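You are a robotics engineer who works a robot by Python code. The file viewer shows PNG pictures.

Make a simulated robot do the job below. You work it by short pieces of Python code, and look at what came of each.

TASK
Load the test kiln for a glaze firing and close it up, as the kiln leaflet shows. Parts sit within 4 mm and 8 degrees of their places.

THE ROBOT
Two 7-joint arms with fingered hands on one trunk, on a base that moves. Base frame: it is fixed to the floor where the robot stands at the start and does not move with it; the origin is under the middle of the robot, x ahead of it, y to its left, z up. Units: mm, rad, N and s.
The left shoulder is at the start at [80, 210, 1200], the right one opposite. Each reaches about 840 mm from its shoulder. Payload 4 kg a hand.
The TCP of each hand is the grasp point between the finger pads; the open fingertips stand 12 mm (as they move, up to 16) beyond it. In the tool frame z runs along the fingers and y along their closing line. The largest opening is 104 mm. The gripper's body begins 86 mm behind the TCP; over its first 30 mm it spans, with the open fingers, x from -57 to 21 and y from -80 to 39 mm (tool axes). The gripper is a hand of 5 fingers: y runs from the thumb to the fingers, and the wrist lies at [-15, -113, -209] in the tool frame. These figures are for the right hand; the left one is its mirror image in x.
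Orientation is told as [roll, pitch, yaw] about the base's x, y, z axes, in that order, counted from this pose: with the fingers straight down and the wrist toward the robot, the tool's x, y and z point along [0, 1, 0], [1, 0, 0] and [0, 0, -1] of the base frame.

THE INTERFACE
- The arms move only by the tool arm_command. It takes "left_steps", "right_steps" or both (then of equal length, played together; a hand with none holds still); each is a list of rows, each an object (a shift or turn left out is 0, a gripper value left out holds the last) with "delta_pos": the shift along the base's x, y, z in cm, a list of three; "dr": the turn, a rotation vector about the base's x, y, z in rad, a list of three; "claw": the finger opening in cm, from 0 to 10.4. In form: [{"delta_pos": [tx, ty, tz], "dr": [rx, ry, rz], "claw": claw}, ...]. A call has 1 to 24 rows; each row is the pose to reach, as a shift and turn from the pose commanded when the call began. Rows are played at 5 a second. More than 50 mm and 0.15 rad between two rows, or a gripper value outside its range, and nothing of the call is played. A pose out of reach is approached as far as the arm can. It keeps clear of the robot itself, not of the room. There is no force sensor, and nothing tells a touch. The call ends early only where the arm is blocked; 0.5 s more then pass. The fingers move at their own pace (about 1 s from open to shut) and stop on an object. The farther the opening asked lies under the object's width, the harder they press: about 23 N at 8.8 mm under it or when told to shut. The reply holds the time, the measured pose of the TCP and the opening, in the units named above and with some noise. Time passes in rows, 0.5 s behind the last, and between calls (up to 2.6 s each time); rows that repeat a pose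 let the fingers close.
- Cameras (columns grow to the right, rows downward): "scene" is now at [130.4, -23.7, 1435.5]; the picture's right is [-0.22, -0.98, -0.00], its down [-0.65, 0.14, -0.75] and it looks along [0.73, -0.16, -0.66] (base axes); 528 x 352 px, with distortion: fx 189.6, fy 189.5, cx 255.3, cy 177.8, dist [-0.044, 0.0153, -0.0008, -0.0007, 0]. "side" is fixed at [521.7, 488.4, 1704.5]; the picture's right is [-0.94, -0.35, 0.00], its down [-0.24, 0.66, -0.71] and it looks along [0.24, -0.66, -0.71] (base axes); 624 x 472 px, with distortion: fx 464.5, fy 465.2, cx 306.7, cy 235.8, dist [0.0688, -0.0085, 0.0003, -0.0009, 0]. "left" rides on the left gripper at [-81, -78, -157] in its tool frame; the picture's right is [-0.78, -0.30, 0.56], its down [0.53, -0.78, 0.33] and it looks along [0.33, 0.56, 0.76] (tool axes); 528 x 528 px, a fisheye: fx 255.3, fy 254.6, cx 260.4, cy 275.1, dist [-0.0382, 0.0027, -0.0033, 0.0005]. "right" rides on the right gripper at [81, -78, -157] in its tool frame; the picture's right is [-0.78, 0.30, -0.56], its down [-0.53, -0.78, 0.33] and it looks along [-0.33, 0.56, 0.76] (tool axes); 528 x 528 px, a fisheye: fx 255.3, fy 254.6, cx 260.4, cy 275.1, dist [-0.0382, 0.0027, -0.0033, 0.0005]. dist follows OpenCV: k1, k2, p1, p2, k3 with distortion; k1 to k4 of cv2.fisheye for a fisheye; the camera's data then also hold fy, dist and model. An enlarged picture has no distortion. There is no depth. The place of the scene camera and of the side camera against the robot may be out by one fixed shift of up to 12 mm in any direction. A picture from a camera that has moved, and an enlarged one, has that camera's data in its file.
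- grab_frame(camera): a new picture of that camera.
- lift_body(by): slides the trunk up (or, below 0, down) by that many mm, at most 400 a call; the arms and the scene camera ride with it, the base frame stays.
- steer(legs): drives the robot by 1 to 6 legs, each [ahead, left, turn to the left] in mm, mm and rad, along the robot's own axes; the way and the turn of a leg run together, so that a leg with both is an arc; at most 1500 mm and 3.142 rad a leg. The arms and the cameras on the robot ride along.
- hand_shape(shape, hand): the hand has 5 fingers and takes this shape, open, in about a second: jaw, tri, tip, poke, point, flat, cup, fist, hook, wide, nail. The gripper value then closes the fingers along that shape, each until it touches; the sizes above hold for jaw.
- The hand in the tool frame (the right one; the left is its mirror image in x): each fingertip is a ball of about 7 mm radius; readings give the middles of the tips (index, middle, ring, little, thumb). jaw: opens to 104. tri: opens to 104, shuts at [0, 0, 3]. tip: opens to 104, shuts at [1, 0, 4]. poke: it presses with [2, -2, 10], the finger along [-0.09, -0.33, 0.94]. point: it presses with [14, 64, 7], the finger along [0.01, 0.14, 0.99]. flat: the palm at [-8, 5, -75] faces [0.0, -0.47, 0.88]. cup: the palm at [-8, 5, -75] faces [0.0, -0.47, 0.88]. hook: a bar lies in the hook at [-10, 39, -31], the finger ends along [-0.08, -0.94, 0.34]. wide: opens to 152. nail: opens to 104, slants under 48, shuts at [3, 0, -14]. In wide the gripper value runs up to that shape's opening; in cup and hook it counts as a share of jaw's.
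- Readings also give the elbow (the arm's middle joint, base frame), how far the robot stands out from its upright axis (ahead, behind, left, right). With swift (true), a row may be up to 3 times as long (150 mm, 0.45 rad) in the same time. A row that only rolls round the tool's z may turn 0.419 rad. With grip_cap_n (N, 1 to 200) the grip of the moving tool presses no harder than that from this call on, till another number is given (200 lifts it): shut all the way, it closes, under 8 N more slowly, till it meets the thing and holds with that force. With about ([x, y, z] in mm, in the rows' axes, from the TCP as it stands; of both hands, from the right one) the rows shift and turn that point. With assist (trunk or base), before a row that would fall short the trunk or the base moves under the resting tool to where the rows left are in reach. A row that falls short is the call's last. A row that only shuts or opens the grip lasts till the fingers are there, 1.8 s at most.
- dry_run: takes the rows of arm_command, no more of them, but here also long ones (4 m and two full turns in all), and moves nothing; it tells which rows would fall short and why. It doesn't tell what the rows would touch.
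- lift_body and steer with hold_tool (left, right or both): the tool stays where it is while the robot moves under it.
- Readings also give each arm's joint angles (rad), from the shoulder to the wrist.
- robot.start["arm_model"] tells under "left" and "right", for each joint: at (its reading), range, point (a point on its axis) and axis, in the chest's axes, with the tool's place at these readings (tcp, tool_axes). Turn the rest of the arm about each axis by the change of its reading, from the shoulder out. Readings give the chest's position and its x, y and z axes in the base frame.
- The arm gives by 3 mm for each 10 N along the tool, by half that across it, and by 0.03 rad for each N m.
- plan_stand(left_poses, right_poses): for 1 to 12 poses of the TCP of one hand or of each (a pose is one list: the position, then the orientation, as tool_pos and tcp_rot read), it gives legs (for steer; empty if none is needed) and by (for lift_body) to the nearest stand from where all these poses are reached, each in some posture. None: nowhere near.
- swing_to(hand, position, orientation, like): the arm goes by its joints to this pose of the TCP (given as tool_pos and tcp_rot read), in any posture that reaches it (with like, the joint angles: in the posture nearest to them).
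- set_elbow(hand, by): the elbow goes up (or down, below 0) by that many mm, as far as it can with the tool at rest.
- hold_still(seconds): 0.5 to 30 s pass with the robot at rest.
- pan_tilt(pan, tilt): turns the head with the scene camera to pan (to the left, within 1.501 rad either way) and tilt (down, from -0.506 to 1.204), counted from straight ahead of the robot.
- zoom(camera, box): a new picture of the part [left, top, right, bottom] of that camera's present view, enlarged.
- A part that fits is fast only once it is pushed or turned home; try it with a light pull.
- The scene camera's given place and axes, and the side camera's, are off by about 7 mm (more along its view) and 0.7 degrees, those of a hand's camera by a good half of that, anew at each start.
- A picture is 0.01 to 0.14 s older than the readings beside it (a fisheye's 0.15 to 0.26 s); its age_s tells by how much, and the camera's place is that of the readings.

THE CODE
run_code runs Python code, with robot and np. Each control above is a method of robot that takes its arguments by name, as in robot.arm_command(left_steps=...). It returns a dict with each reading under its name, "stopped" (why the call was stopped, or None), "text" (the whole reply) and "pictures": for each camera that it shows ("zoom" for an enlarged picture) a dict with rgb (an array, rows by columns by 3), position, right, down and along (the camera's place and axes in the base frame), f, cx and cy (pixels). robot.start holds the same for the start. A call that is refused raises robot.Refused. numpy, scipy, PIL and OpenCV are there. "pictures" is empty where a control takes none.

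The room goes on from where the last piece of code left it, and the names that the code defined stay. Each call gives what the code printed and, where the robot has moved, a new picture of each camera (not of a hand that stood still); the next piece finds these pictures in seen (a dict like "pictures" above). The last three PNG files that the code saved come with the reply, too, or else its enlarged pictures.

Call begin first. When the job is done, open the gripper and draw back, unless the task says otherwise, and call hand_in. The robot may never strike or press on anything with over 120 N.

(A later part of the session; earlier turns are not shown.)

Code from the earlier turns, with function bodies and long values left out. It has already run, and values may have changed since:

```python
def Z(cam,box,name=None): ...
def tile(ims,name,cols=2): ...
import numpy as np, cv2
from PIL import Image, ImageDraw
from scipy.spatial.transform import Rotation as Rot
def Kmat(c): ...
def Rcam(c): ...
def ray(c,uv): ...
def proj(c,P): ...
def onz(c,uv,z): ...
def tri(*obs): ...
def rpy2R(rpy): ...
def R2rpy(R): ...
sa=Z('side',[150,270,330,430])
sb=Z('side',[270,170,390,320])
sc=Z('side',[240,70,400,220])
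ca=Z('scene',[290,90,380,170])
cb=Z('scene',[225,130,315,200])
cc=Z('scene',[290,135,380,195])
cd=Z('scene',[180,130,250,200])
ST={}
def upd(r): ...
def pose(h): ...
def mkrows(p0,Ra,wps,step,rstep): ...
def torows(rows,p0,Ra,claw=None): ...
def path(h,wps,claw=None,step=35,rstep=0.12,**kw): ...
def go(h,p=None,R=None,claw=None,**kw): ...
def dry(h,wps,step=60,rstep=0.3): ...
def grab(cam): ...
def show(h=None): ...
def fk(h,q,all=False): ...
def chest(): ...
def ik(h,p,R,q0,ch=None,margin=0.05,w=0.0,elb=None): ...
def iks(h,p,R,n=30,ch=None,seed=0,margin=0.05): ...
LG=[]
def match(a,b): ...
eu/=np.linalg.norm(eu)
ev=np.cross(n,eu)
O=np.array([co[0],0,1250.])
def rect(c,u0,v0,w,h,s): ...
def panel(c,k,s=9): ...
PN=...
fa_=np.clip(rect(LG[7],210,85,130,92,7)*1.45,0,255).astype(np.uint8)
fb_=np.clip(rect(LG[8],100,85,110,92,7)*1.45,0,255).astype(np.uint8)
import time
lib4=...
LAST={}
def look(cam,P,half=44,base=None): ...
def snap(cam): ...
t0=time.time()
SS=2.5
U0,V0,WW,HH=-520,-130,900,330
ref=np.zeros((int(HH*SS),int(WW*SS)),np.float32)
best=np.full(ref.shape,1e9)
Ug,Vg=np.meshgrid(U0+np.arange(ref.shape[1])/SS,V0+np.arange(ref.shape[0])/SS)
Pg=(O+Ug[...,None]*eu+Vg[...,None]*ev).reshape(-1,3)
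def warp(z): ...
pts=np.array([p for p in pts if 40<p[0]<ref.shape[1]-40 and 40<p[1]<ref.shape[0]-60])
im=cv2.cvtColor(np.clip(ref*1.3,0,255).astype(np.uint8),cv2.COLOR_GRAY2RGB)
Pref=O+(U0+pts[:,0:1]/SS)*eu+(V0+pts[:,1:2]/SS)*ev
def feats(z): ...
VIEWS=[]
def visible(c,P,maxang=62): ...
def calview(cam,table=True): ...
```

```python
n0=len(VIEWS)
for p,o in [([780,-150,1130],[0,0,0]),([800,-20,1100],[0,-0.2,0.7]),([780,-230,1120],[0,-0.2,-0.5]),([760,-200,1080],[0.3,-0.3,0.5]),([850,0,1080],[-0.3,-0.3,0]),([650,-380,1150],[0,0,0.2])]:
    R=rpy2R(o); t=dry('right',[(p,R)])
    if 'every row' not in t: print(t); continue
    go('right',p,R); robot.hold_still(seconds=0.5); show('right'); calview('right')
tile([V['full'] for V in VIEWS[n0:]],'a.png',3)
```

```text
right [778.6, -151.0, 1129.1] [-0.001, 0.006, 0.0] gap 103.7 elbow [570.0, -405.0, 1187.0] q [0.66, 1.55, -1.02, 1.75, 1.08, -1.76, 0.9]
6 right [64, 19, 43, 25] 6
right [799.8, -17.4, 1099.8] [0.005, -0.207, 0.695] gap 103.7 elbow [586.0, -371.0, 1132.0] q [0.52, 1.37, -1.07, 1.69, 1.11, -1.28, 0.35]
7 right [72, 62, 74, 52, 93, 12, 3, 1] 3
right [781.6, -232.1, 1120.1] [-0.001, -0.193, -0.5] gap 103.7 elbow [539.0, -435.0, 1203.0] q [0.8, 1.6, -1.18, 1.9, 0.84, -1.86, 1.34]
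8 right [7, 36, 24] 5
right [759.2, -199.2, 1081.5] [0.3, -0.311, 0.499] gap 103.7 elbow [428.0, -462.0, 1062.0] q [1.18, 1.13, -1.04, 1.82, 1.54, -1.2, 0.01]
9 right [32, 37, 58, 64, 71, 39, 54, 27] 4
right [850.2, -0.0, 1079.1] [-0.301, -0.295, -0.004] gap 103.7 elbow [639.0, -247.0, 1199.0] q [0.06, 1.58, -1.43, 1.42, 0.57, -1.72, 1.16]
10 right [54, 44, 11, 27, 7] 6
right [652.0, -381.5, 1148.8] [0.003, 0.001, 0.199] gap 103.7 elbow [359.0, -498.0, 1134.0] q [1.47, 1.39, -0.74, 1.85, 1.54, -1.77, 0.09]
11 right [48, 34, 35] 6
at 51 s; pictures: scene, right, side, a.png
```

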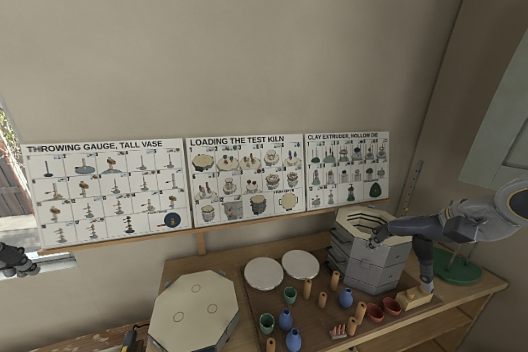

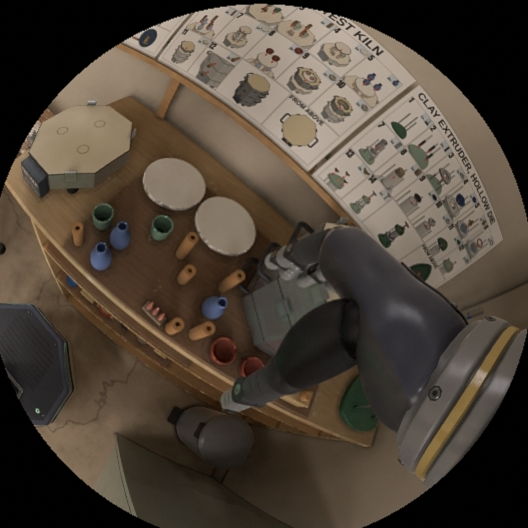

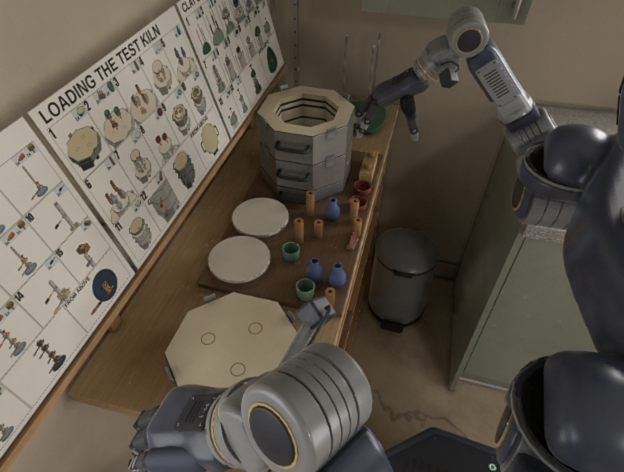

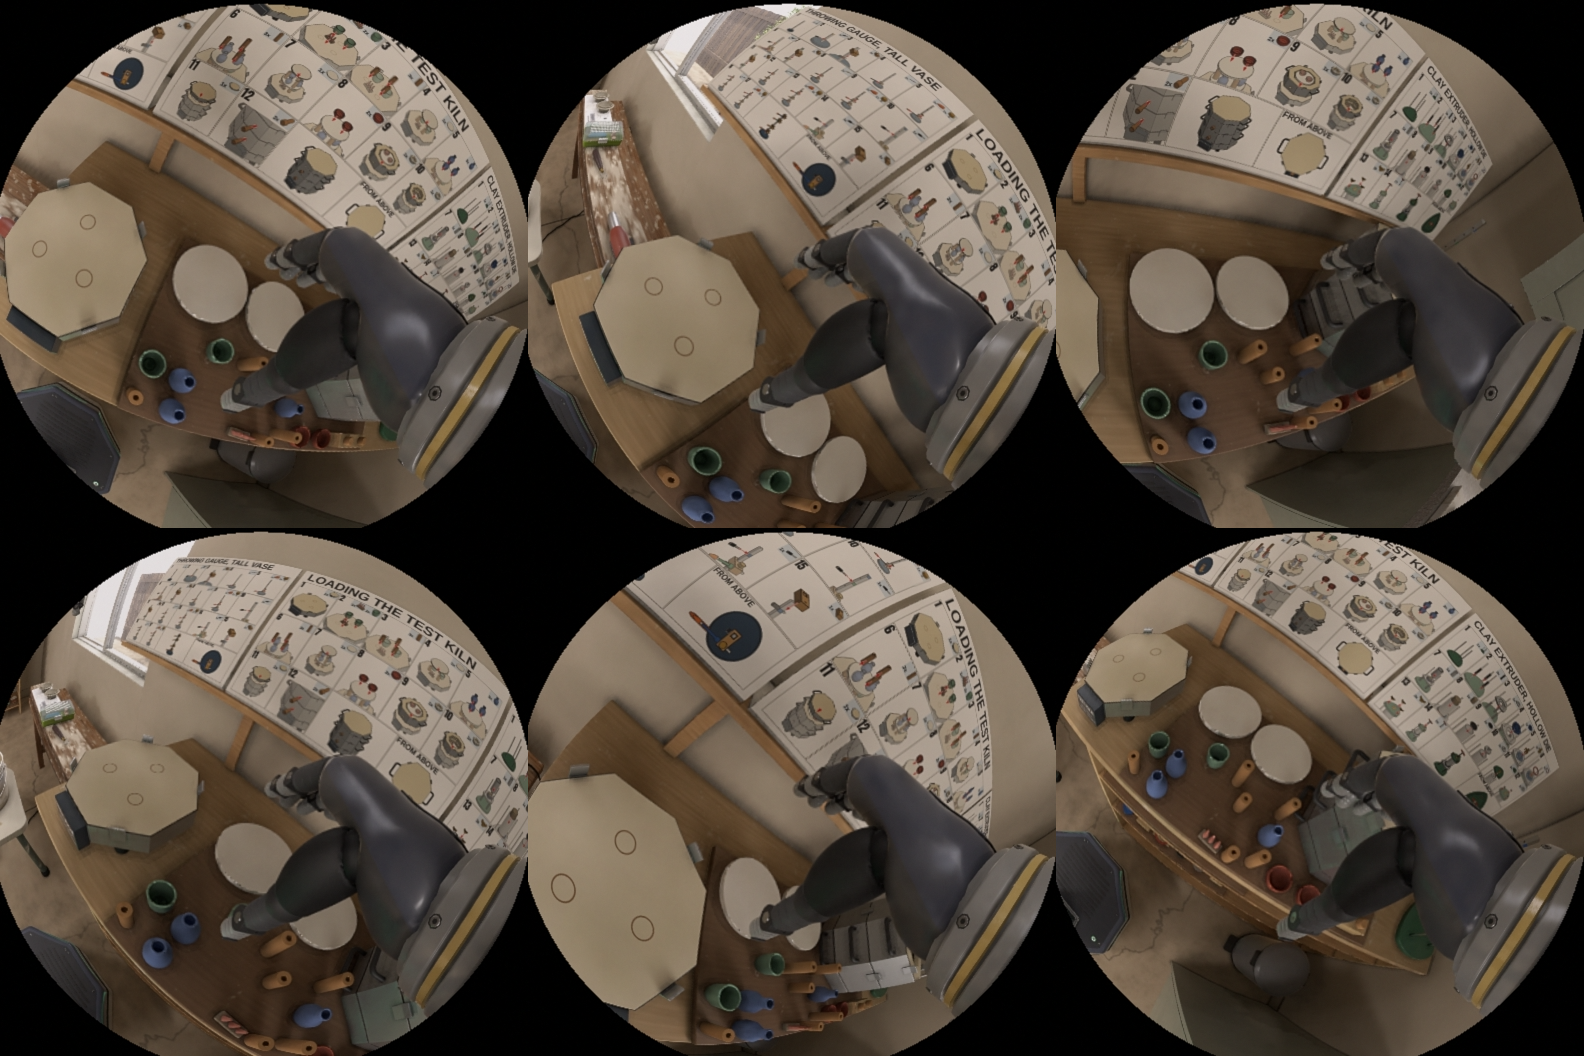

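```python
go('right',[600,-400,1200],rpy2R([0,0,0.2]))
n0=len(VIEWS)
for p,o in [([800,250,1250],[0,-0.7,0]),([800,100,1250],[0,-0.7,-0.7]),([800,100,1250],[-0.6,-0.6,-0.3]),([800,100,1220],[0.5,-0.6,-0.2]),([780,150,1130],[0,0,0]),([800,-20,1100],[0,-0.2,-0.7]),([780,100,1120],[0,-0.2,0.4]),([760,100,1080],[-0.3,-0.3,-0.5]),([760,-80,1120],[0.0,-0.2,-0.2]),([620,380,1180],[0,0,-0.2])]:
    R=rpy2R(o); t=dry('left',[(p,R)])
    if 'every row' not in t: print(t); continue
    go('left',p,R); robot.hold_still(seconds=0.5); show('left'); calview('left')
tile([V['full'] for V in VIEWS[n0:]],'a.png',4)
```

```text
left [802.7, 249.3, 1249.4] [-0.003, -0.698, 0.002] gap 103.7 elbow [451.0, 488.0, 1176.0] q [1.12, 1.53, -0.93, 2.04, 0.83, -1.24, 0.83]
12 left [2, 12, 19, 27, 58, 82] 1
left [797.4, 101.0, 1251.5] [0.011, -0.705, -0.707] gap 103.7 elbow [503.0, 459.0, 1158.0] q [0.93, 1.45, -0.93, 1.86, 1.38, -0.89, 0.21]
13 left [20, 22, 6, 19, 16, 29, 24, 32] 5
left [800.8, 99.8, 1247.9] [-0.606, -0.594, -0.298] gap 103.7 elbow [504.0, 453.0, 1125.0] q [0.91, 1.36, -0.9, 1.78, 1.51, -0.9, 0.47]
14 left [2, 11, 1, 30, 20, 28, 32] 6
left [799.6, 99.7, 1222.1] [0.5, -0.6, -0.203] gap 103.7 elbow [582.0, 356.0, 1294.0] q [0.46, 1.9, -1.34, 1.93, 0.62, -1.74, 1.1]
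15 left [6, 18, 15, 24, 17, 24, 53, 32] 1
left [779.3, 150.3, 1128.6] [-0.001, -0.001, 0.0] gap 103.7 elbow [560.0, 414.0, 1203.0] q [0.68, 1.62, -1.08, 1.74, 1.15, -1.7, 0.93]
16 left [18, 3, 0, 8, 20] 2
left [799.5, -19.7, 1100.2] [0.0, -0.203, -0.698] gap 103.7 elbow [606.0, 351.0, 1160.0] q [0.43, 1.47, -1.15, 1.65, 1.11, -1.23, 0.46]
17 left [0, 13, 4, 7, 16] 6
left [780.4, 99.6, 1120.0] [0.001, -0.198, 0.401] gap 103.7 elbow [606.0, 347.0, 1240.0] q [0.41, 1.72, -1.3, 1.78, 0.9, -1.9, 1.56]
18 left [1, 6, 8, 12, 13] 1
left [761.3, 100.9, 1080.1] [-0.303, -0.297, -0.505] gap 103.7 elbow [479.0, 462.0, 1114.0] q [1.0, 1.3, -1.23, 1.91, 1.38, -0.99, 0.38]
19 left [11, 6, 10, 12, 5, 15] 6
left [759.7, -81.2, 1121.4] [0.003, -0.202, -0.191] gap 103.7 elbow [632.0, 257.0, 1249.0] q [0.09, 1.74, -1.36, 1.64, 0.93, -1.57, 1.3]
20 left [0, 0, 0, 1, 5, 6, 22, 16] 4
left [620.8, 380.1, 1178.3] [-0.006, -0.001, -0.207] gap 103.7 elbow [328.0, 509.0, 1168.0] q [1.57, 1.52, -0.71, 1.85, 1.72, -1.77, 0.1]
21 left [0, 0, 2, 1, 8] 3
at 80 s; pictures: scene, right, left, side
```

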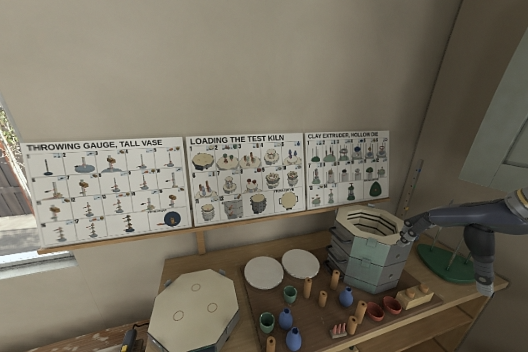

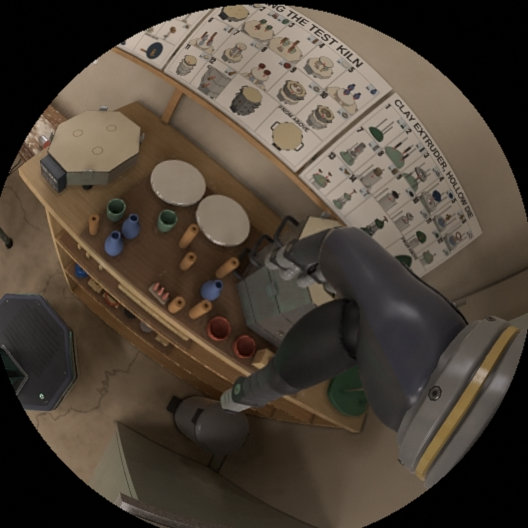

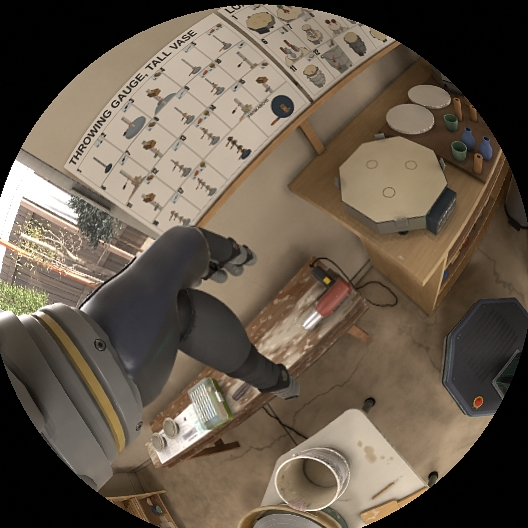

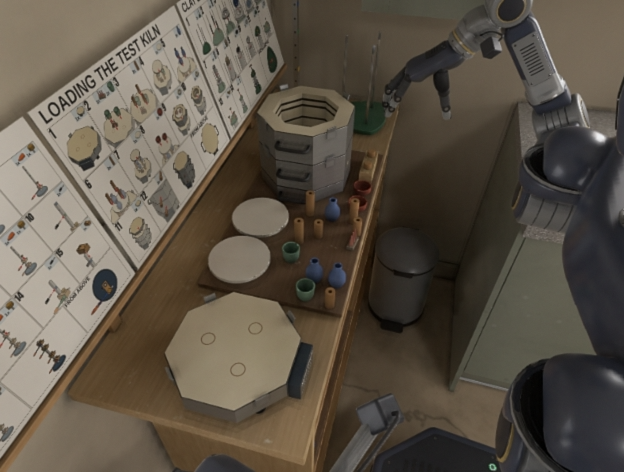

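```python
calview('side')
for pan,tilt in [(-0.2,0.8),(0.35,0.6),(-0.65,0.6),(-0.15,0.7)]:
    upd(robot.pan_tilt(pan=pan,tilt=tilt)); robot.hold_still(seconds=0.5); calview('scene')
import pickle
pickle.dump((VIEWS,pts,Pref),open('views.pkl','wb'))
# noise of the readings
P=[];Q=[]
for i in range(8):
    c=snap('right'); P.append(np.r_[c['position'],ST['right_tool_pos']]); Q.append(np.r_[c['along'],ST['right_tcp_rot']])
np.set_printoptions(precision=4,suppress=True)
print(np.std(P,0),np.std(Q,0)); print(np.array(P)[:3])
```

```text
22 side [25, 13, 28, 19, 8, 15] 6
23 scene [16, 21, 21, 17, 25, 16, 21, 19] 6
24 scene [39, 37, 41, 31, 29, 16, 20, 19] 4
25 scene [6, 18, 13, 23, 22] 6
26 scene [21, 24, 28, 22, 28, 17, 28, 21] 6
[0. 0. 0. 0. 0. 0.] [0. 0. 0. 0. 0. 0.]
[[ 505.6 -334.9 1357.1  598.7 -397.5 1199.5]
 [ 505.6 -334.9 1357.1  598.7 -397.5 1199.5]
 [ 505.6 -334.9 1357.1  598.7 -397.5 1199.5]]
at 87 s; pictures: scene, side, 456_zoom.png, 457_zoom.png, 458_zoom.png
```

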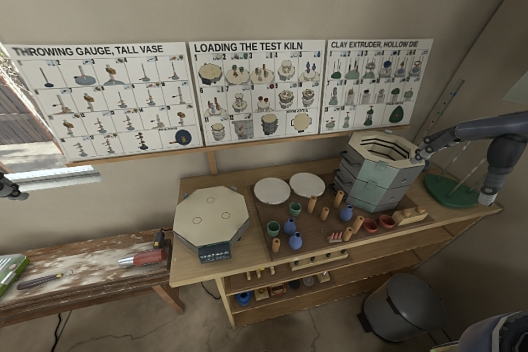

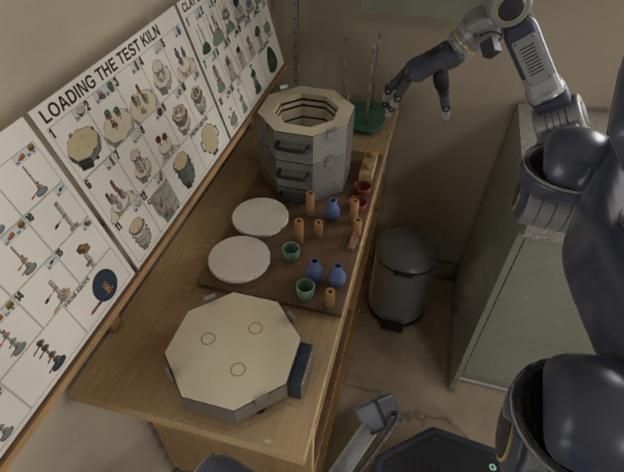

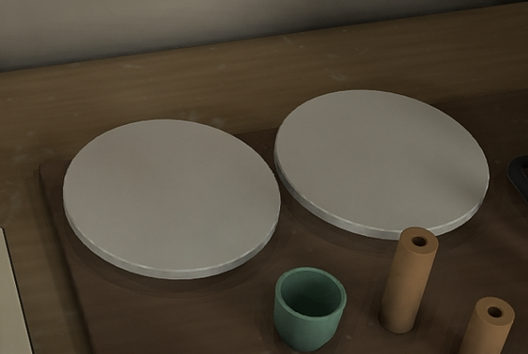

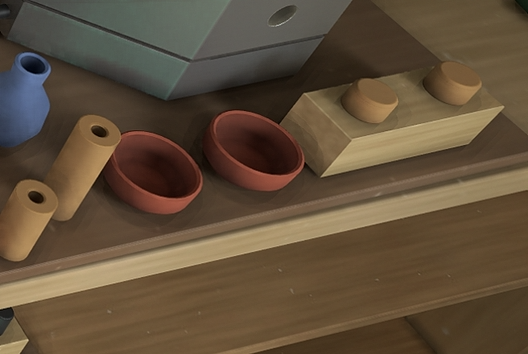

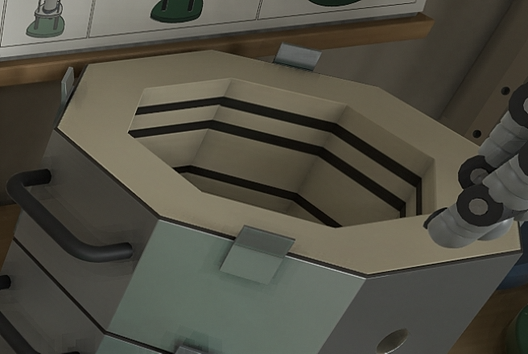

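```python
from scipy.sparse import lil_matrix
CAMS=['right','left','scene','side']
OBS=[]  # view, point, unit ray in the camera's axes
for vi,V in enumerate(VIEWS):
    D={}
    for z,f in V['obs']:
        for k,uv in f.items():
            d=np.array([(uv[0]-z['cx'])/z['f'],(uv[1]-z['cy'])/z['f'],1.]); D.setdefault(k,[]).append(d/np.linalg.norm(d))
    for k,l in D.items():
        d=np.median(l,0); OBS.append((vi,k,d/np.linalg.norm(d)))
vi_=np.array([o[0] for o in OBS]); ki_=np.array([o[1] for o in OBS]); di_=np.array([o[2] for o in OBS]); print(len(OBS))
RV=np.array([Rcam(V['full']) for V in VIEWS]); PV=np.array([V['full']['position'] for V in VIEWS]); ci_=np.array([CAMS.index(V['cam']) for V in VIEWS])
e1=np.cross(di_,[0,1,0]); e1/=np.linalg.norm(e1,axis=1)[:,None]; e2=np.cross(di_,e1)
NV=len(VIEWS); NP=len(Pref)
def unpack(x): return x[:24].reshape(4,6),x[24:27],x[27:27+6*NV].reshape(NV,6),x[27+6*NV:].reshape(NP,3)
def poses(x):
    C,sh,W,X=unpack(x)
    dR=Rot.from_rotvec((C[ci_,:3]+W[:,:3])/1000).as_matrix()
    R=dR@RV; P=PV+np.einsum('vji,vj->vi',RV,C[ci_,3:])+W[:,3:]+(ci_==2)[:,None]*sh
    return R,P
def res(x):
    C,sh,W,X=unpack(x); R,P=poses(x)
    q=np.einsum('nij,nj->ni',R[vi_],(Pref+X)[ki_]-P[vi_]); q/=np.linalg.norm(q,axis=1)[:,None]
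    return np.r_[(q*e1).sum(1)*1000/0.4,(q*e2).sum(1)*1000/0.4,(W/np.array([1.5,1.5,1.5,.5,.5,.5])).ravel(),(C/15).ravel(),sh/10,X.ravel()/50]
n=27+6*NV+3*NP; N=len(OBS)
Sp=lil_matrix((2*N+6*NV+27+3*NP,n),dtype=int)
for j in range(N):
    cols=list(range(6*ci_[vi_[j]],6*ci_[vi_[j]]+6))+[24,25,26]+list(range(27+6*vi_[j],33+6*vi_[j]))+list(range(27+6*NV+3*ki_[j],30+6*NV+3*ki_[j]))
    Sp[j,cols]=1; Sp[N+j,cols]=1
for j in range(6*NV): Sp[2*N+j,27+j]=1
for j in range(27): Sp[2*N+6*NV+j,j]=1
for j in range(3*NP): Sp[2*N+6*NV+27+j,27+6*NV+j]=1
from scipy.optimize._numdiff import approx_derivative, group_columns
def GN(res,x,Sp,N,its=10):
    gr=group_columns(Sp.tocsc())
    for it in range(its):
        r=res(x); J=approx_derivative(res,x,method='2-point',abs_step=1e-4,sparsity=(Sp,gr)).tocsr()
        w=np.ones(len(r)); a=np.hypot(r[:N],r[N:2*N]); ww=1/(1+(a/(20 if it<2 else 2))**2); w[:N]=ww; w[N:2*N]=ww
        JW=J.multiply(w[:,None]).tocsr(); H=(J.T@JW).toarray(); x=x-np.linalg.solve(H,JW.T@r)
    return x,H
x,H=GN(res,np.zeros(n),Sp,N)
C,sh,W,X=unpack(x); r=res(x); sd_=np.sqrt(np.diag(np.linalg.inv(H)))
np.set_printoptions(precision=2,suppress=True,linewidth=150)
print(C,sh); print(sd_[:27])
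for v in range(NV): print(v,VIEWS[v]['cam'],(vi_==v).sum(),round(0.4*np.median(np.hypot(r[:N],r[N:2*N])[vi_==v]),2),W[v])
```

```text
2335
[[-5.48  1.85 -5.96 -1.   -0.13  7.41]
 [-6.67 -1.12  1.29 -1.36  3.58 -6.85]
 [11.2   4.85  7.14 -0.58  3.49 13.63]
 [-4.87 -1.32 -1.1   7.16  5.69 10.3 ]] [-4.21 -1.99 -7.08]
[0.83 0.81 0.73 0.37 0.35 0.31 0.84 0.84 0.76 0.38 0.37 0.33 1.06 0.99 0.9  0.77 1.34 1.19 1.3  1.37 1.33 0.81 0.8  0.81 0.96 0.91 1.69]
0 right 89 0.19 [ 0.52  0.79 -0.65  0.8  -0.24 -0.24]
1 scene 182 0.11 [-0.37 -0.08 -0.35 -0.09 -0.01 -0.09]
2 side 89 0.06 [-0.02 -0.01 -0.01 -0.   -0.   -0.01]
3 right 73 0.13 [ 0.5  -1.01  0.08 -0.53 -0.17  0.05]
4 right 74 0.11 [ 0.02 -0.31 -1.51  0.45 -0.01 -0.64]
5 right 73 0.13 [-0.69 -0.81  1.69 -0.43  0.85 -0.01]
6 right 81 0.22 [-1.37  0.84  0.11  0.22 -0.25  0.55]
7 right 141 0.14 [ 1.67 -0.64  1.09 -0.85  1.34 -0.87]
8 right 47 0.37 [ 0.02  1.61 -1.41  0.17 -0.75  0.46]
9 right 146 0.16 [-0.32 -0.39  2.22  0.1  -0.49  0.52]
10 right 81 0.22 [-0.33  0.35 -1.29 -0.79 -1.02 -0.21]
11 right 66 0.21 [-0.07 -0.42 -0.39  0.02  0.53 -0.16]
12 left 112 0.27 [-0.5  -0.35  0.89 -0.21  1.22  0.02]
13 left 89 0.15 [ 0.05  1.67 -0.5   0.6   1.16  0.52]
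14 left 84 0.17 [ 1.36 -0.47  0.98  0.14 -0.33 -0.23]
15 left 100 0.18 [ 0.76  0.5   0.34  1.7   0.49 -0.21]
16 left 33 0.26 [-0.3  -0.21 -0.07 -0.64 -0.99  0.44]
17 left 19 0.17 [ 0.7   0.23 -1.17  0.38 -0.18 -0.08]
18 left 29 0.27 [ 0.01 -0.04  0.63  0.11 -0.48  0.18]
19 left 33 0.27 [-0.63 -0.44 -0.25 -0.99  0.12  0.17]
20 left 32 0.64 [ 0.53 -0.64 -0.2  -0.41 -0.19 -0.02]
21 left 10 0.07 [-2.05 -0.27 -0.64  0.18 -0.61  0.19]
22 side 89 0.06 [-0.02 -0.01 -0.01 -0.   -0.   -0.01]
23 scene 145 0.1 [ 0.08  0.09  0.1  -0.05 -0.01 -0.09]
24 scene 179 0.1 [-0.01  0.54  0.05  0.11  0.02  0.13]
25 scene 76 0.1 [ 0.27 -0.5   0.1   0.12 -0.07  0.09]
26 scene 163 0.1 [ 0.14 -0.    0.17 -0.1   0.07 -0.06]
at 87 s; pictures: none, as the robot has not moved
```

```python
CAL={c:C[i].copy() for i,c in enumerate(CAMS)}; SH=sh.copy(); PW=Pref+X
def fix(c,cam=None,W=None):
    if c.get('fixed'): return c
    cam=cam or c['cam']; k=CAL[cam]; R=Rcam(c); W=np.zeros(6) if W is None else W
    o=dict(c); o['cam']=cam
    o['position']=np.array(c['position'])+R.T@k[3:]+W[3:]+(SH if cam=='scene' else 0)
    R=Rot.from_rotvec((k[:3]+W[:3])/1000).as_matrix()@R
    o['right'],o['down'],o['along']=R; o['fixed']=True
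    return o
TZ=[]
for v,V in enumerate(VIEWS):
    for z in V['tz']:
        zz=fix(z,V['cam'],W[v]); zz['v']=v; TZ.append(zz)
sa,sb,sc=[fix(z,'side') for z in (sa,sb,sc)]; ca,cb,cc,cd=[fix(z,'scene') for z in (ca,cb,cc,cd)]
np.set_printoptions(precision=1,suppress=True,linewidth=150)
G={}
G['cR']=tri((sa,(356,173)),(cd,(773-528,528-354)))
G['cB']=tri((sa,(216,202)),(cd,(711-528,484-354)))
G['s1']=tri((sb,(936-624,375)),(cb,(690-528,241)))
G['s2']=tri((sb,(899-624,161)),(cb,(885-528,143)))
G['s3']=tri((sb,(1023-624,154)),(cb,(968-528,198)))
G['l1']=tri((sb,(837-624,157)),(cb,(837-528,101)))
G['l2']=tri((sb,(873-624,71)),(cb,(945-528,83)))
G['l3']=tri((sb,(1014-624,95)),(cb,(1009-528,155)))
G['v1']=tri((sb,(887-624,284)),(cb,(746-528,176)))
G['v2']=tri((sb,(961-624,299)),(cb,(767-528,216)))
G['v3']=tri((sb,(945-624,93)),(cb,(975-528,128)))
G['c1']=tri((sb,(858-624,359)),(cb,(681-528,205)))
G['c2']=tri((sb,(812-624,243)),(cb,(770-528,142)))
G['sh2']=tri((sb,(717-624,145)),(cb,(824-528,72)))
G['rc']=tri((sc,(290,677-471)),(ca,(168,123)))
G['rc2']=tri((sc,(400,645-471)),(ca,(275,141)))
G['board']=tri((sa,(614,137)),(cb,(681-528,325)))
G['b1']=tri((sb,(1024-624,99)),(cc,(187,547-354)))
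G['b2']=tri((sb,(1038-624,50)),(cc,(264,531-354)))
G['p1']=tri((sc,(462,765-471)),(cc,(345,486-354)))
G['p2']=tri((sc,(473,728-471)),(cc,(408,474-354)))
for k,v in G.items(): print(k,v)
def ortho(c,x0,x1,y0,y1,z,s=3):
    # up = +x, right = -y
    Y,Xx=np.meshgrid(y1-np.arange(int((y1-y0)*s))/s,x1-np.arange(int((x1-x0)*s))/s)
    uv=proj(c,np.c_[Xx.ravel(),Y.ravel(),np.full(Y.size,z)]).reshape(Y.shape+(2,)).astype(np.float32)
    return cv2.remap(c['rgb'],uv[...,0],uv[...,1],cv2.INTER_LINEAR)
kz=[z for z in TZ if z['P']==(825,85,935)]
print([(z['v'],z['cam']) for z in kz])
tile([ortho(z,670,980,-80,240,G['cR'][0][2],1.2) for z in kz],'k1.png',5)
```

```text
cR (array([791.1,  25.1, 920.8]), [0.2, 0.2])
cB (array([867.1,  76.7, 920.7]), [0.3, 0.3])
s1 (array([ 684.4, -122.5,  912.8]), [1.0, 1.0])
s2 (array([ 778.6, -317.8,  911. ]), [0.8, 0.8])
s3 (array([ 689.4, -358.6,  912. ]), [0.4, 0.4])
l1 (array([ 817. , -282.4,  934.7]), [0.1, 0.1])
l2 (array([ 826.5, -389.8,  933.7]), [0.2, 0.2])
l3 (array([ 710.2, -399.6,  934.6]), [0.1, 0.1])
v1 (array([ 740.4, -180.5,  924.7]), [0.3, 0.3])
v2 (array([ 686.9, -184.9,  924.8]), [0.2, 0.2])
v3 (array([ 766.3, -395.4,  923.7]), [0.0, 0.0])
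c1 (array([ 742. , -125.6,  902.2]), [1.0, 1.0])
c2 (array([ 814.1, -220.9,  900.8]), [0.3, 0.3])
sh2 (array([ 932. , -307.8,  890.6]), [0.6, 0.6])
rc (array([ 834.6, -431.8, 1072.2]), [2.0, 2.0])
rc2 (array([ 769.2, -506.5, 1074.1]), [0.7, 0.7])
board (array([ 650. , -107.3,  854.7]), [0.5, 0.5])
b1 (array([ 714. , -457.6,  883. ]), [0.1, 0.1])
b2 (array([ 720.6, -527.3,  882.3]), [0.2, 0.2])
p1 (array([ 726.1, -590.6,  912.5]), [0.6, 0.6])
p2 (array([ 731.4, -650.4,  911.9]), [0.3, 0.3])
[(1, 'scene'), (2, 'side'), (3, 'right'), (4, 'right'), (6, 'right'), (7, 'right'), (9, 'right'), (10, 'right'), (11, 'right'), (12, 'left'), (13, 'left'), (14, 'left'), (15, 'left'), (16, 'left'), (17, 'left'), (18, 'left'), (19, 'left'), (20, 'left'), (21, 'left'), (22, 'side'), (23, 'scene'), (24, 'scene'), (25, 'scene'), (26, 'scene')]
at 87 s; pictures: k1.png
```

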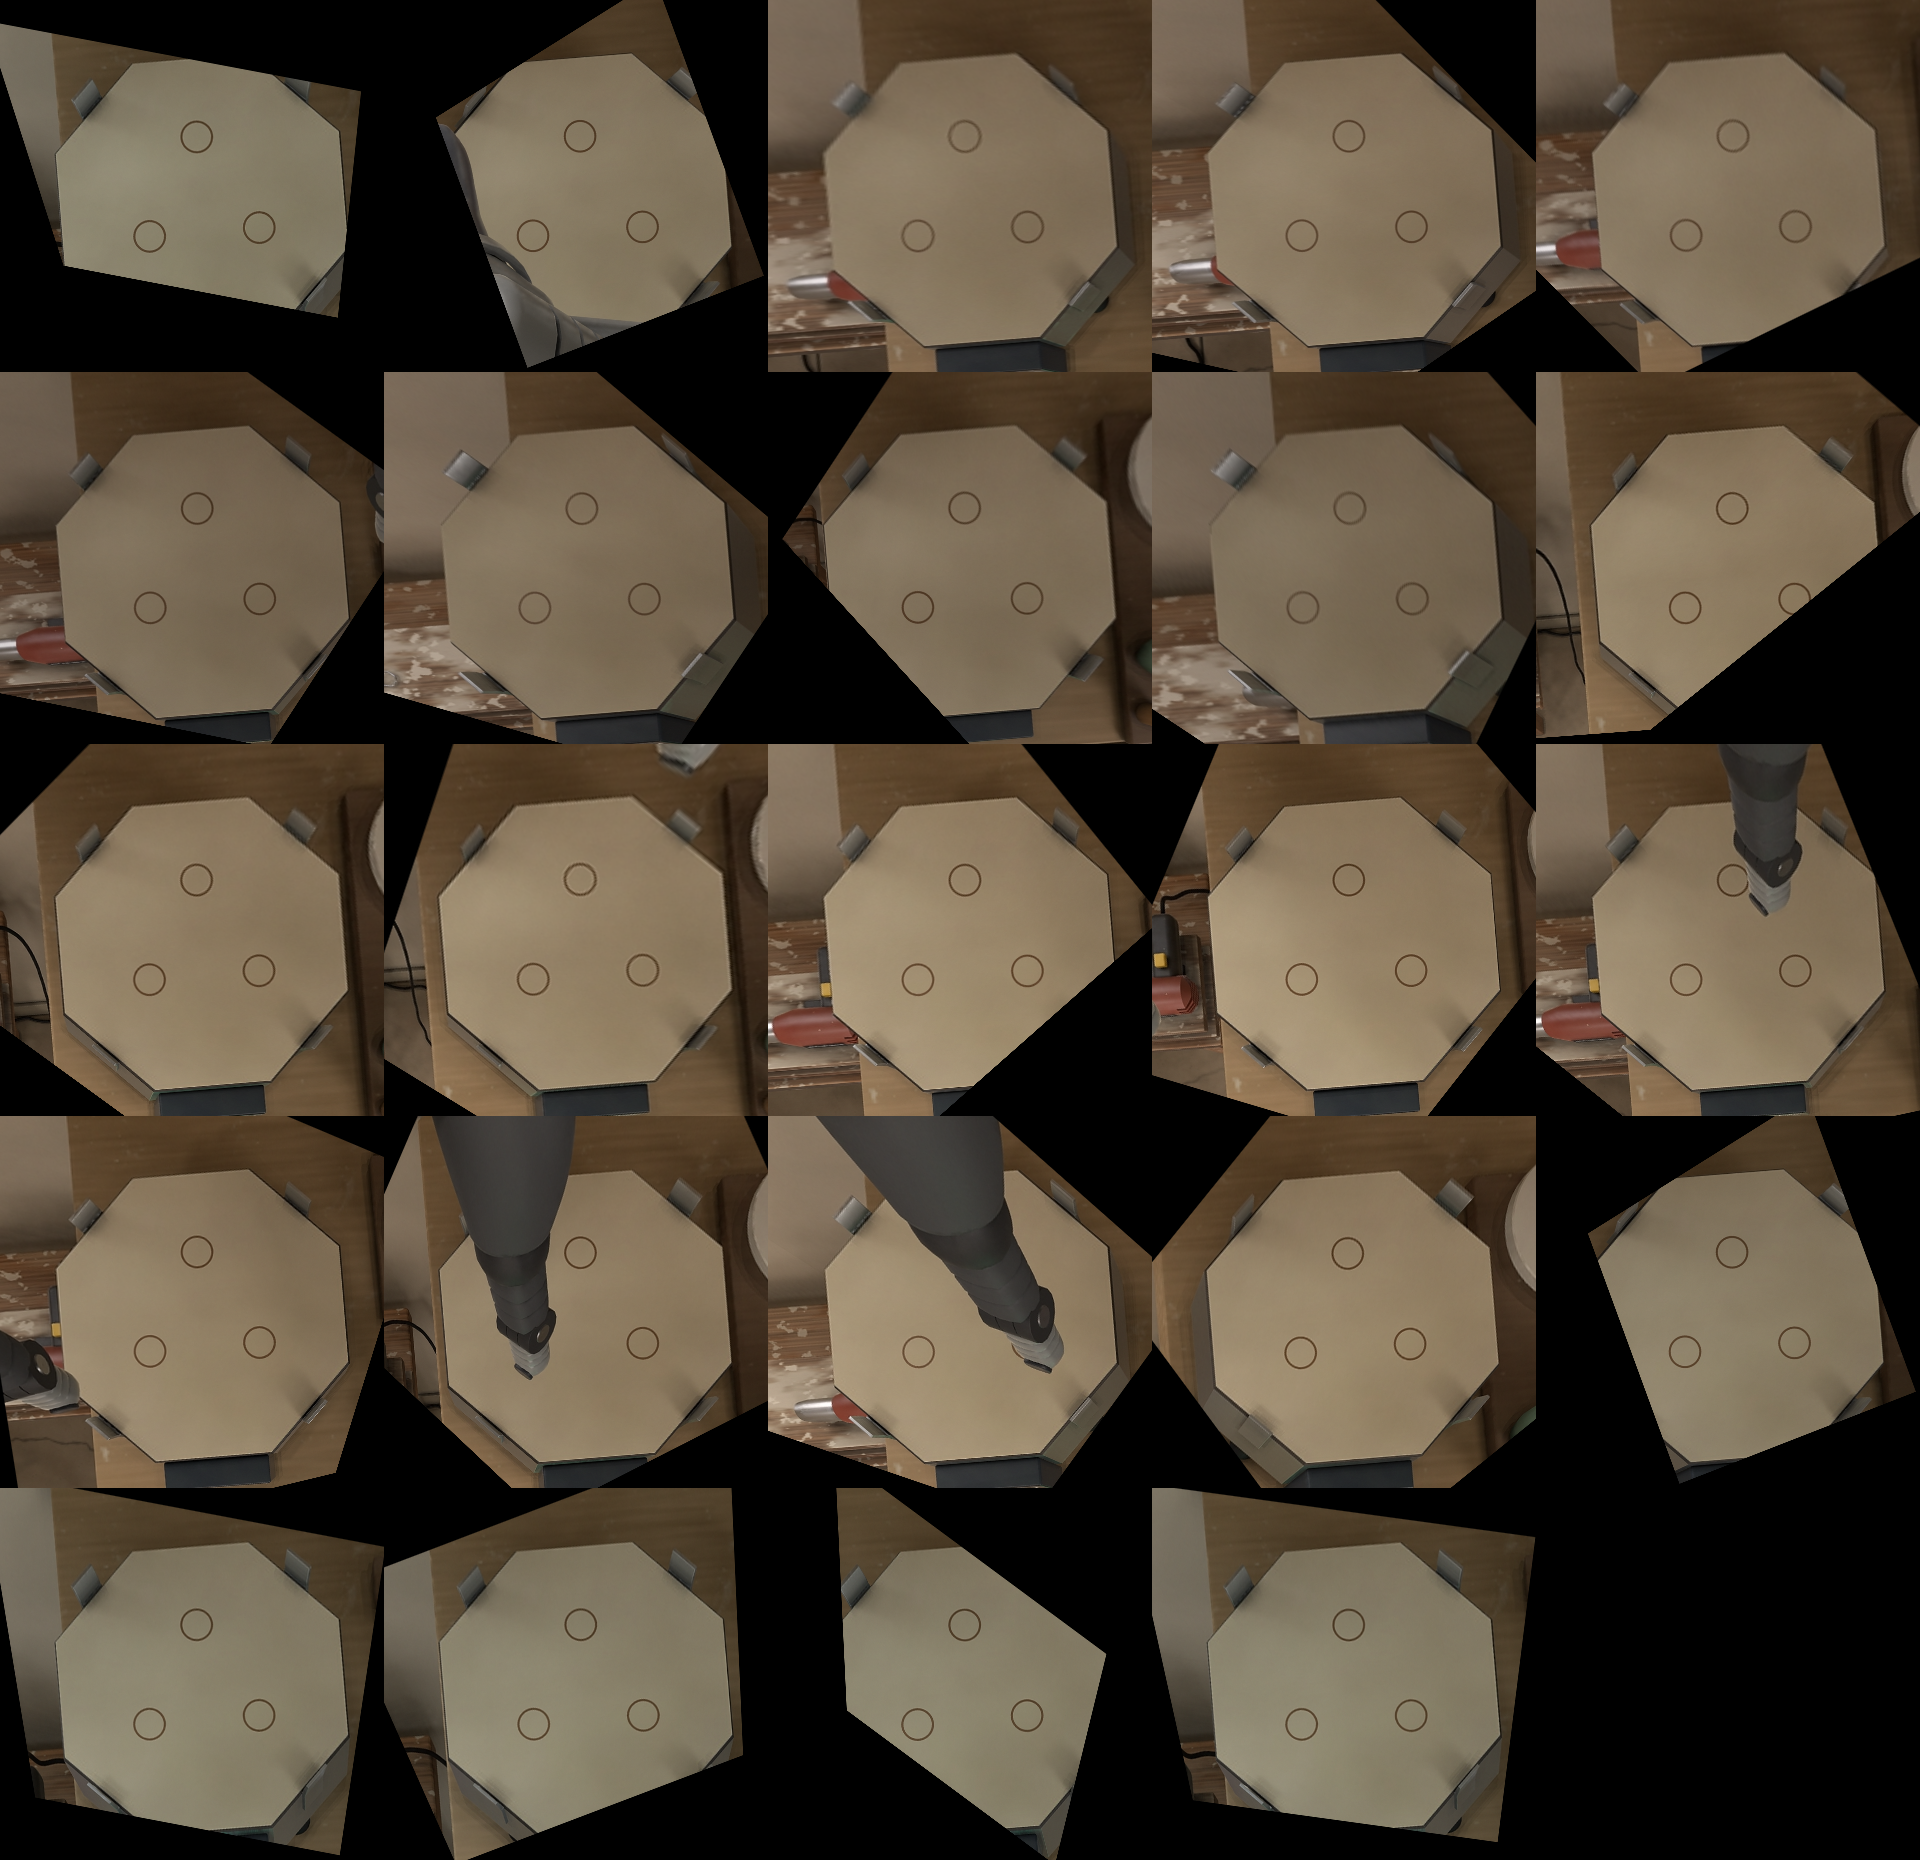

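```python
lib5=r'''
def ortho(c,x0,x1,y0,y1,z,s=3):
    Y,Xx=np.meshgrid(y1-np.arange(int((y1-y0)*s))/s,x1-np.arange(int((x1-x0)*s))/s)
    uv=proj(c,np.c_[Xx.ravel(),Y.ravel(),np.full(Y.size,z)]).reshape(Y.shape+(2,)).astype(np.float32)
    return cv2.remap(c['rgb'],uv[...,0],uv[...,1],cv2.INTER_LINEAR)
def inview(c,P,m=10):
    if (np.array(P)-c['position'])@c['along']<=0: return False
    uv=proj(c,P); H,W=c['rgb'].shape[:2]; return m<uv[0]<W-m and m<uv[1]<H-m
def circ1(c,P,rs,srch=5,s=4):
    rs=np.atleast_1d(rs); h=float(np.ceil(max(rs)+srch+2))
    im=ortho(c,P[0]-h,P[0]+h,P[1]-h,P[1]+h,P[2],s).astype(np.float32); im=cv2.GaussianBlur(im,(0,0),1.0)
    gx=cv2.Sobel(im,cv2.CV_32F,1,0); gy=cv2.Sobel(im,cv2.CV_32F,0,1)
    n=int(srch*s); c0=h*s; dx,dy=np.meshgrid(np.arange(-n,n+1),np.arange(-n,n+1)); Sc=np.zeros(dx.shape)
    for r in rs:
        for t in np.linspace(0,2*np.pi,60,endpoint=False):
            mx=(c0+dx+r*s*np.cos(t)).astype(np.float32); my=(c0+dy+r*s*np.sin(t)).astype(np.float32)
            g=cv2.remap(gx,mx,my,cv2.INTER_LINEAR)*np.cos(t)+cv2.remap(gy,mx,my,cv2.INTER_LINEAR)*np.sin(t)
            Sc+=np.sqrt(np.linalg.norm(g,axis=2)+1)
    b,a=np.unravel_index(Sc.argmax(),Sc.shape); da=db=0
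    if 0<a<2*n and 0<b<2*n:
        da=0.5*(Sc[b,a-1]-Sc[b,a+1])/(Sc[b,a-1]-2*Sc[b,a]+Sc[b,a+1]); db=0.5*(Sc[b-1,a]-Sc[b+1,a])/(Sc[b-1,a]-2*Sc[b,a]+Sc[b+1,a])
    return np.array([P[0]-(b+db-n)/s,P[1]-(a+da-n)/s,P[2]]),Sc.max()/np.median(Sc)
def fitcirc(views,P,rs,srch=5,its=2,fixz=False,verbose=False):
    P=np.array(P,float)
    for it in range(its):
        L=[]
        for c in views:
            if not inview(c,P): continue
            Q,q=circ1(c,P,rs,srch); d=Q-c['position']; d/=np.linalg.norm(d); L.append((Q,np.eye(3)-np.outer(d,d),q))
        if not L: return None,[]
        X=P.copy(); w=np.ones(len(L))
        for k in range(12):
            A=sum(wi*M for wi,(Q,M,q) in zip(w,L))+np.diag([0,0,1e4 if fixz else 1e-4]); b=sum(wi*M@(Q-P) for wi,(Q,M,q) in zip(w,L))
            X=P+np.linalg.solve(A,b); e=np.array([np.linalg.norm(M@(X-Q)) for Q,M,q in L]); w=1/(1+(e/0.7)**2)**(1 if k<5 else 2)
        P=X; srch=3
    if verbose: print([np.round(Q,1).tolist() for Q,M,q in L])
    return P,e
def medortho(views,P,h,s=4):
    L=[ortho(c,P[0]-h,P[0]+h,P[1]-h,P[1]+h,P[2],s).astype(np.float32) for c in views if inview(c,P)]
    L=np.array(L); L[L.sum(3)==0]=np.nan
    return np.nan_to_num(np.nanmedian(L,0))
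def radprof(views,P,rmax):
    h=float(np.ceil(rmax)); s=4; out=0
    for c in views:
        if not inview(c,P): continue
        im=ortho(c,P[0]-h,P[0]+h,P[1]-h,P[1]+h,P[2],s).astype(np.float32)
        pol=cv2.warpPolar(im,(int(h*s),90),(h*s,h*s),h*s,cv2.INTER_LINEAR)
        g=np.linalg.norm(np.gradient(pol,axis=1),axis=2); out=out+np.sqrt(g).mean(0)
    from scipy.signal import find_peaks
    pk,pr=find_peaks(out,prominence=0.04*out.max()); return [(float(p/s),round(float(q/out.max()),2)) for p,q in zip(pk,pr['prominences'])]
'''
open('lib5.py','w').write(lib5); exec(lib5)
import warnings; warnings.filterwarnings('ignore')
G0={k:v[0] for k,v in G.items()}; G0['cL']=np.array([783.5,115.3,920.8]); G0['sh1']=np.array([922,-160,890.6])
for k,r_ in [('cB',18),('s1',16),('l1',16),('v1',16),('c1',28),('b1',32),('p1',16),('sh2',80)]:
    print(k,radprof(TZ,G0[k],r_))
ims=[np.clip(1.5*medortho(TZ,G0[k],35,5),0,255).astype(np.uint8) for k in ['cB','s1','l1','v1','c1','b1','p1','p2']]
tile(ims,'k2.png',4)
Image.fromarray(np.clip(1.5*medortho(TZ,[930,-230,890.6],160,3),0,255).astype(np.uint8)).save('k3.png')
```

```text
cB [(11.75, 0.22), (13.5, 0.84)]
s1 [(3.0, 0.05), (7.75, 0.18)]
l1 [(2.75, 0.18), (9.5, 0.34)]
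v1 [(7.0, 0.76)]
c1 [(19.25, 0.72)]
b1 [(3.25, 0.06), (10.0, 0.1), (22.25, 0.56), (24.75, 0.15)]
p1 [(12.0, 0.2)]
sh2 [(72.75, 0.64)]
at 87 s; pictures: k2.png, k3.png
```

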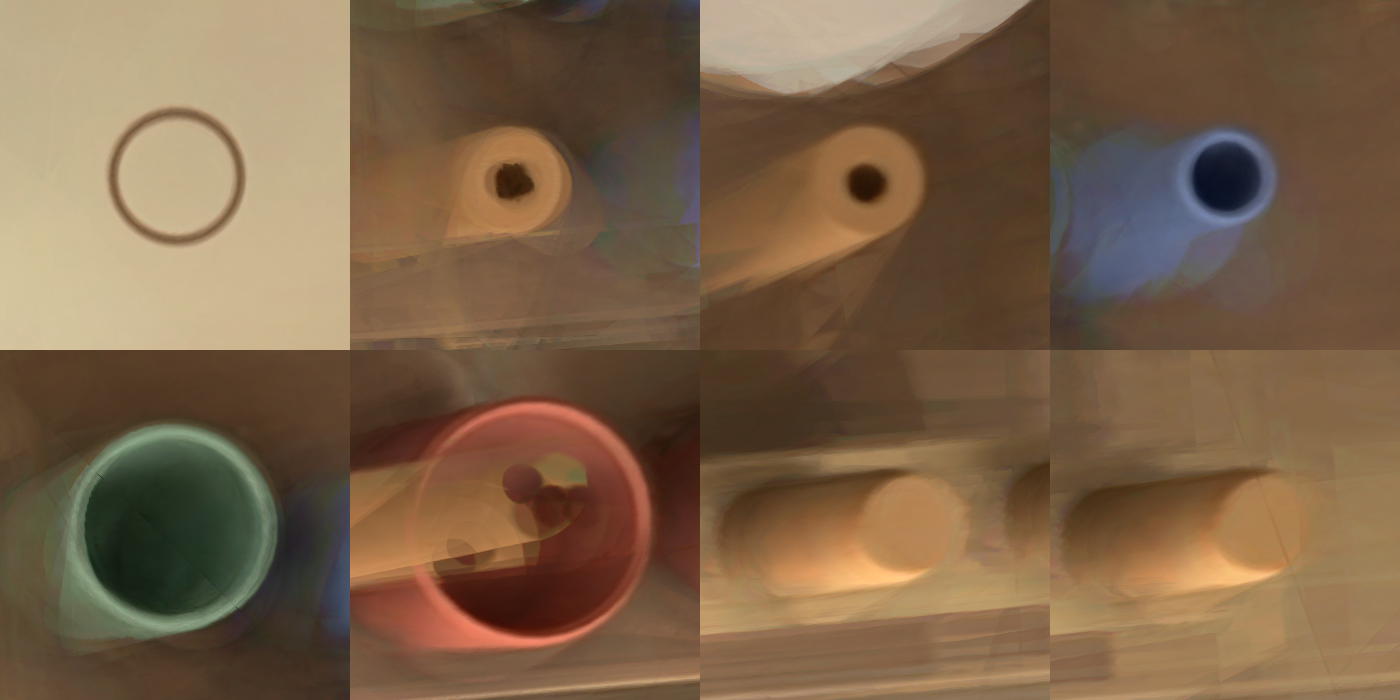

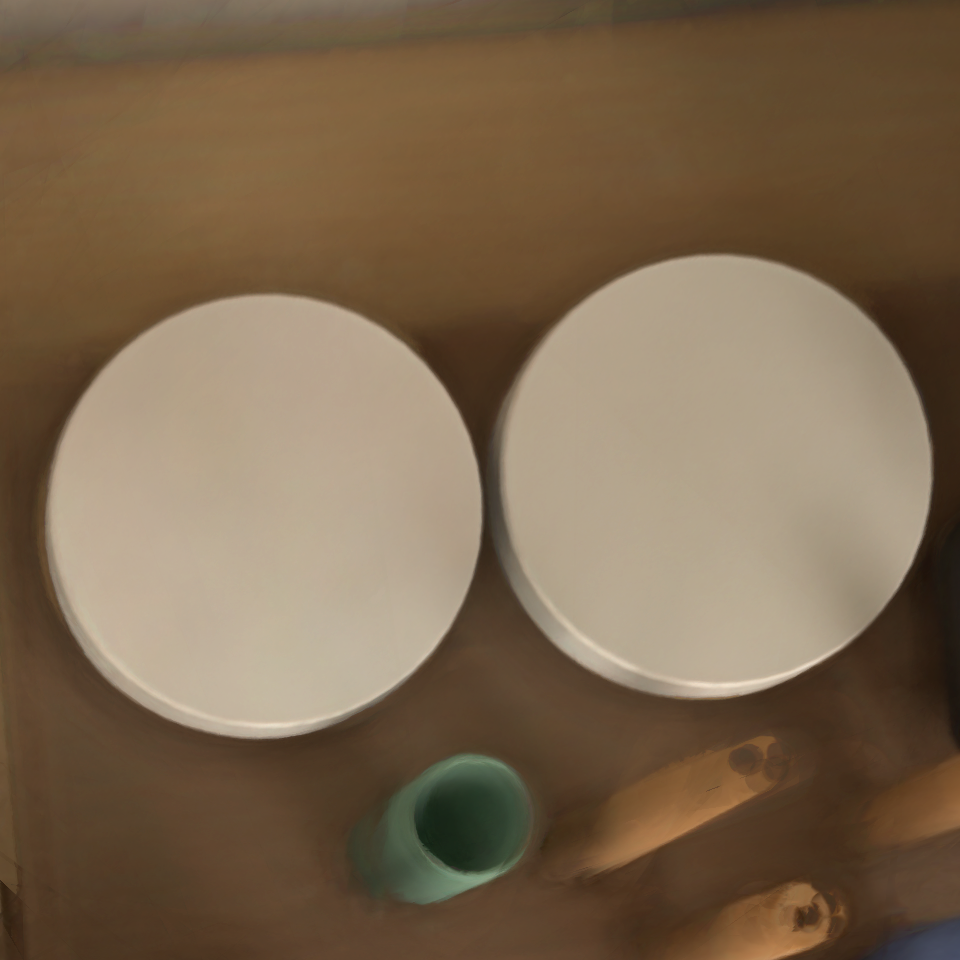

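```python
G0['sh1']=np.array([920.5,-158.7,890.6]); G0['sh2']=np.array([933.5,-309,890.6])
RS={'cR':[12,13.7],'cB':[12,13.7],'cL':[12,13.7],'s':[4,11],'l':[4,11],'v':[7,10],'c':[18.5,21.5],'b':[22,25],'p':[11],'sh':[72]}
OBJ={}
for k in ['cR','cB','cL','s1','s2','s3','l1','l2','l3','v1','v2','v3','c1','c2','b1','b2','p1','p2','sh1','sh2']:
    rs=RS.get(k) or RS[k[:-1]]
    P,e=fitcirc(TZ,G0[k],rs,srch=4); OBJ[k]=P
    print(k,P,'n',len(e),'good',(e<1).sum(),'med',round(np.median(e),2),radprof(TZ,P,max(rs)+5))
```

```text
cR [791.7  24.4 919.8] n 36 good 35 med 0.23 [(12.0, 0.86), (13.5, 0.52)]
cB [867.3  76.6 920. ] n 32 good 31 med 0.23 [(11.75, 0.46), (13.5, 0.86)]
cL [784.3 115.8 919.9] n 31 good 30 med 0.21 [(12.0, 0.53), (13.5, 0.87)]
s1 [ 683.8 -121.6  908.8] n 29 good 29 med 0.19 [(4.0, 0.81), (11.0, 0.47)]
s2 [ 778.2 -318.3  908.7] n 39 good 38 med 0.23 [(4.0, 0.74), (11.0, 0.56)]
s3 [ 689.  -359.9  908.7] n 39 good 39 med 0.28 [(4.0, 0.78), (11.0, 0.35)]
l1 [ 816.5 -282.1  932.9] n 53 good 53 med 0.2 [(4.0, 0.74), (11.0, 0.48)]
l2 [ 826.  -390.   932.8] n 33 good 31 med 0.25 [(4.0, 0.7), (11.0, 0.42)]
l3 [ 709.7 -399.8  932.7] n 38 good 38 med 0.24 [(4.0, 0.77), (11.0, 0.47)]
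v1 [ 740.6 -181.1  923.4] n 40 good 40 med 0.22 [(7.0, 0.81), (10.0, 0.17)]
v2 [ 687.3 -185.2  923.2] n 33 good 33 med 0.25 [(7.0, 0.81), (10.0, 0.16)]
v3 [ 766.2 -395.3  923.1] n 39 good 37 med 0.25 [(7.0, 0.77), (9.75, 0.12)]
c1 [ 742.2 -125.7  899.3] n 31 good 31 med 0.39 [(18.0, 0.08), (21.0, 0.05)]
c2 [ 813.4 -220.9  899.5] n 66 good 65 med 0.33 [(18.0, 0.76), (20.75, 0.4)]
b1 [ 714.5 -458.2  882.9] n 38 good 34 med 0.32 [(3.75, 0.05), (10.25, 0.1), (22.25, 0.19), (24.75, 0.6)]
b2 [ 720.6 -527.7  883.3] n 30 good 28 med 0.4 [(22.25, 0.62), (24.75, 0.1)]
p1 [ 726. -596.  913.] n 29 good 11 med 1.2 [(9.75, 0.43)]
p2 [ 730.3 -653.4  913.1] n 25 good 11 med 1.07 [(10.75, 0.4)]
sh1 [ 919.  -158.3  891.6] n 46 good 42 med 0.3 [(72.0, 0.63)]
sh2 [ 932.5 -308.   891.4] n 44 good 43 med 0.27 [(72.0, 0.66)]
at 87 s; pictures: none, as the robot has not moved
```

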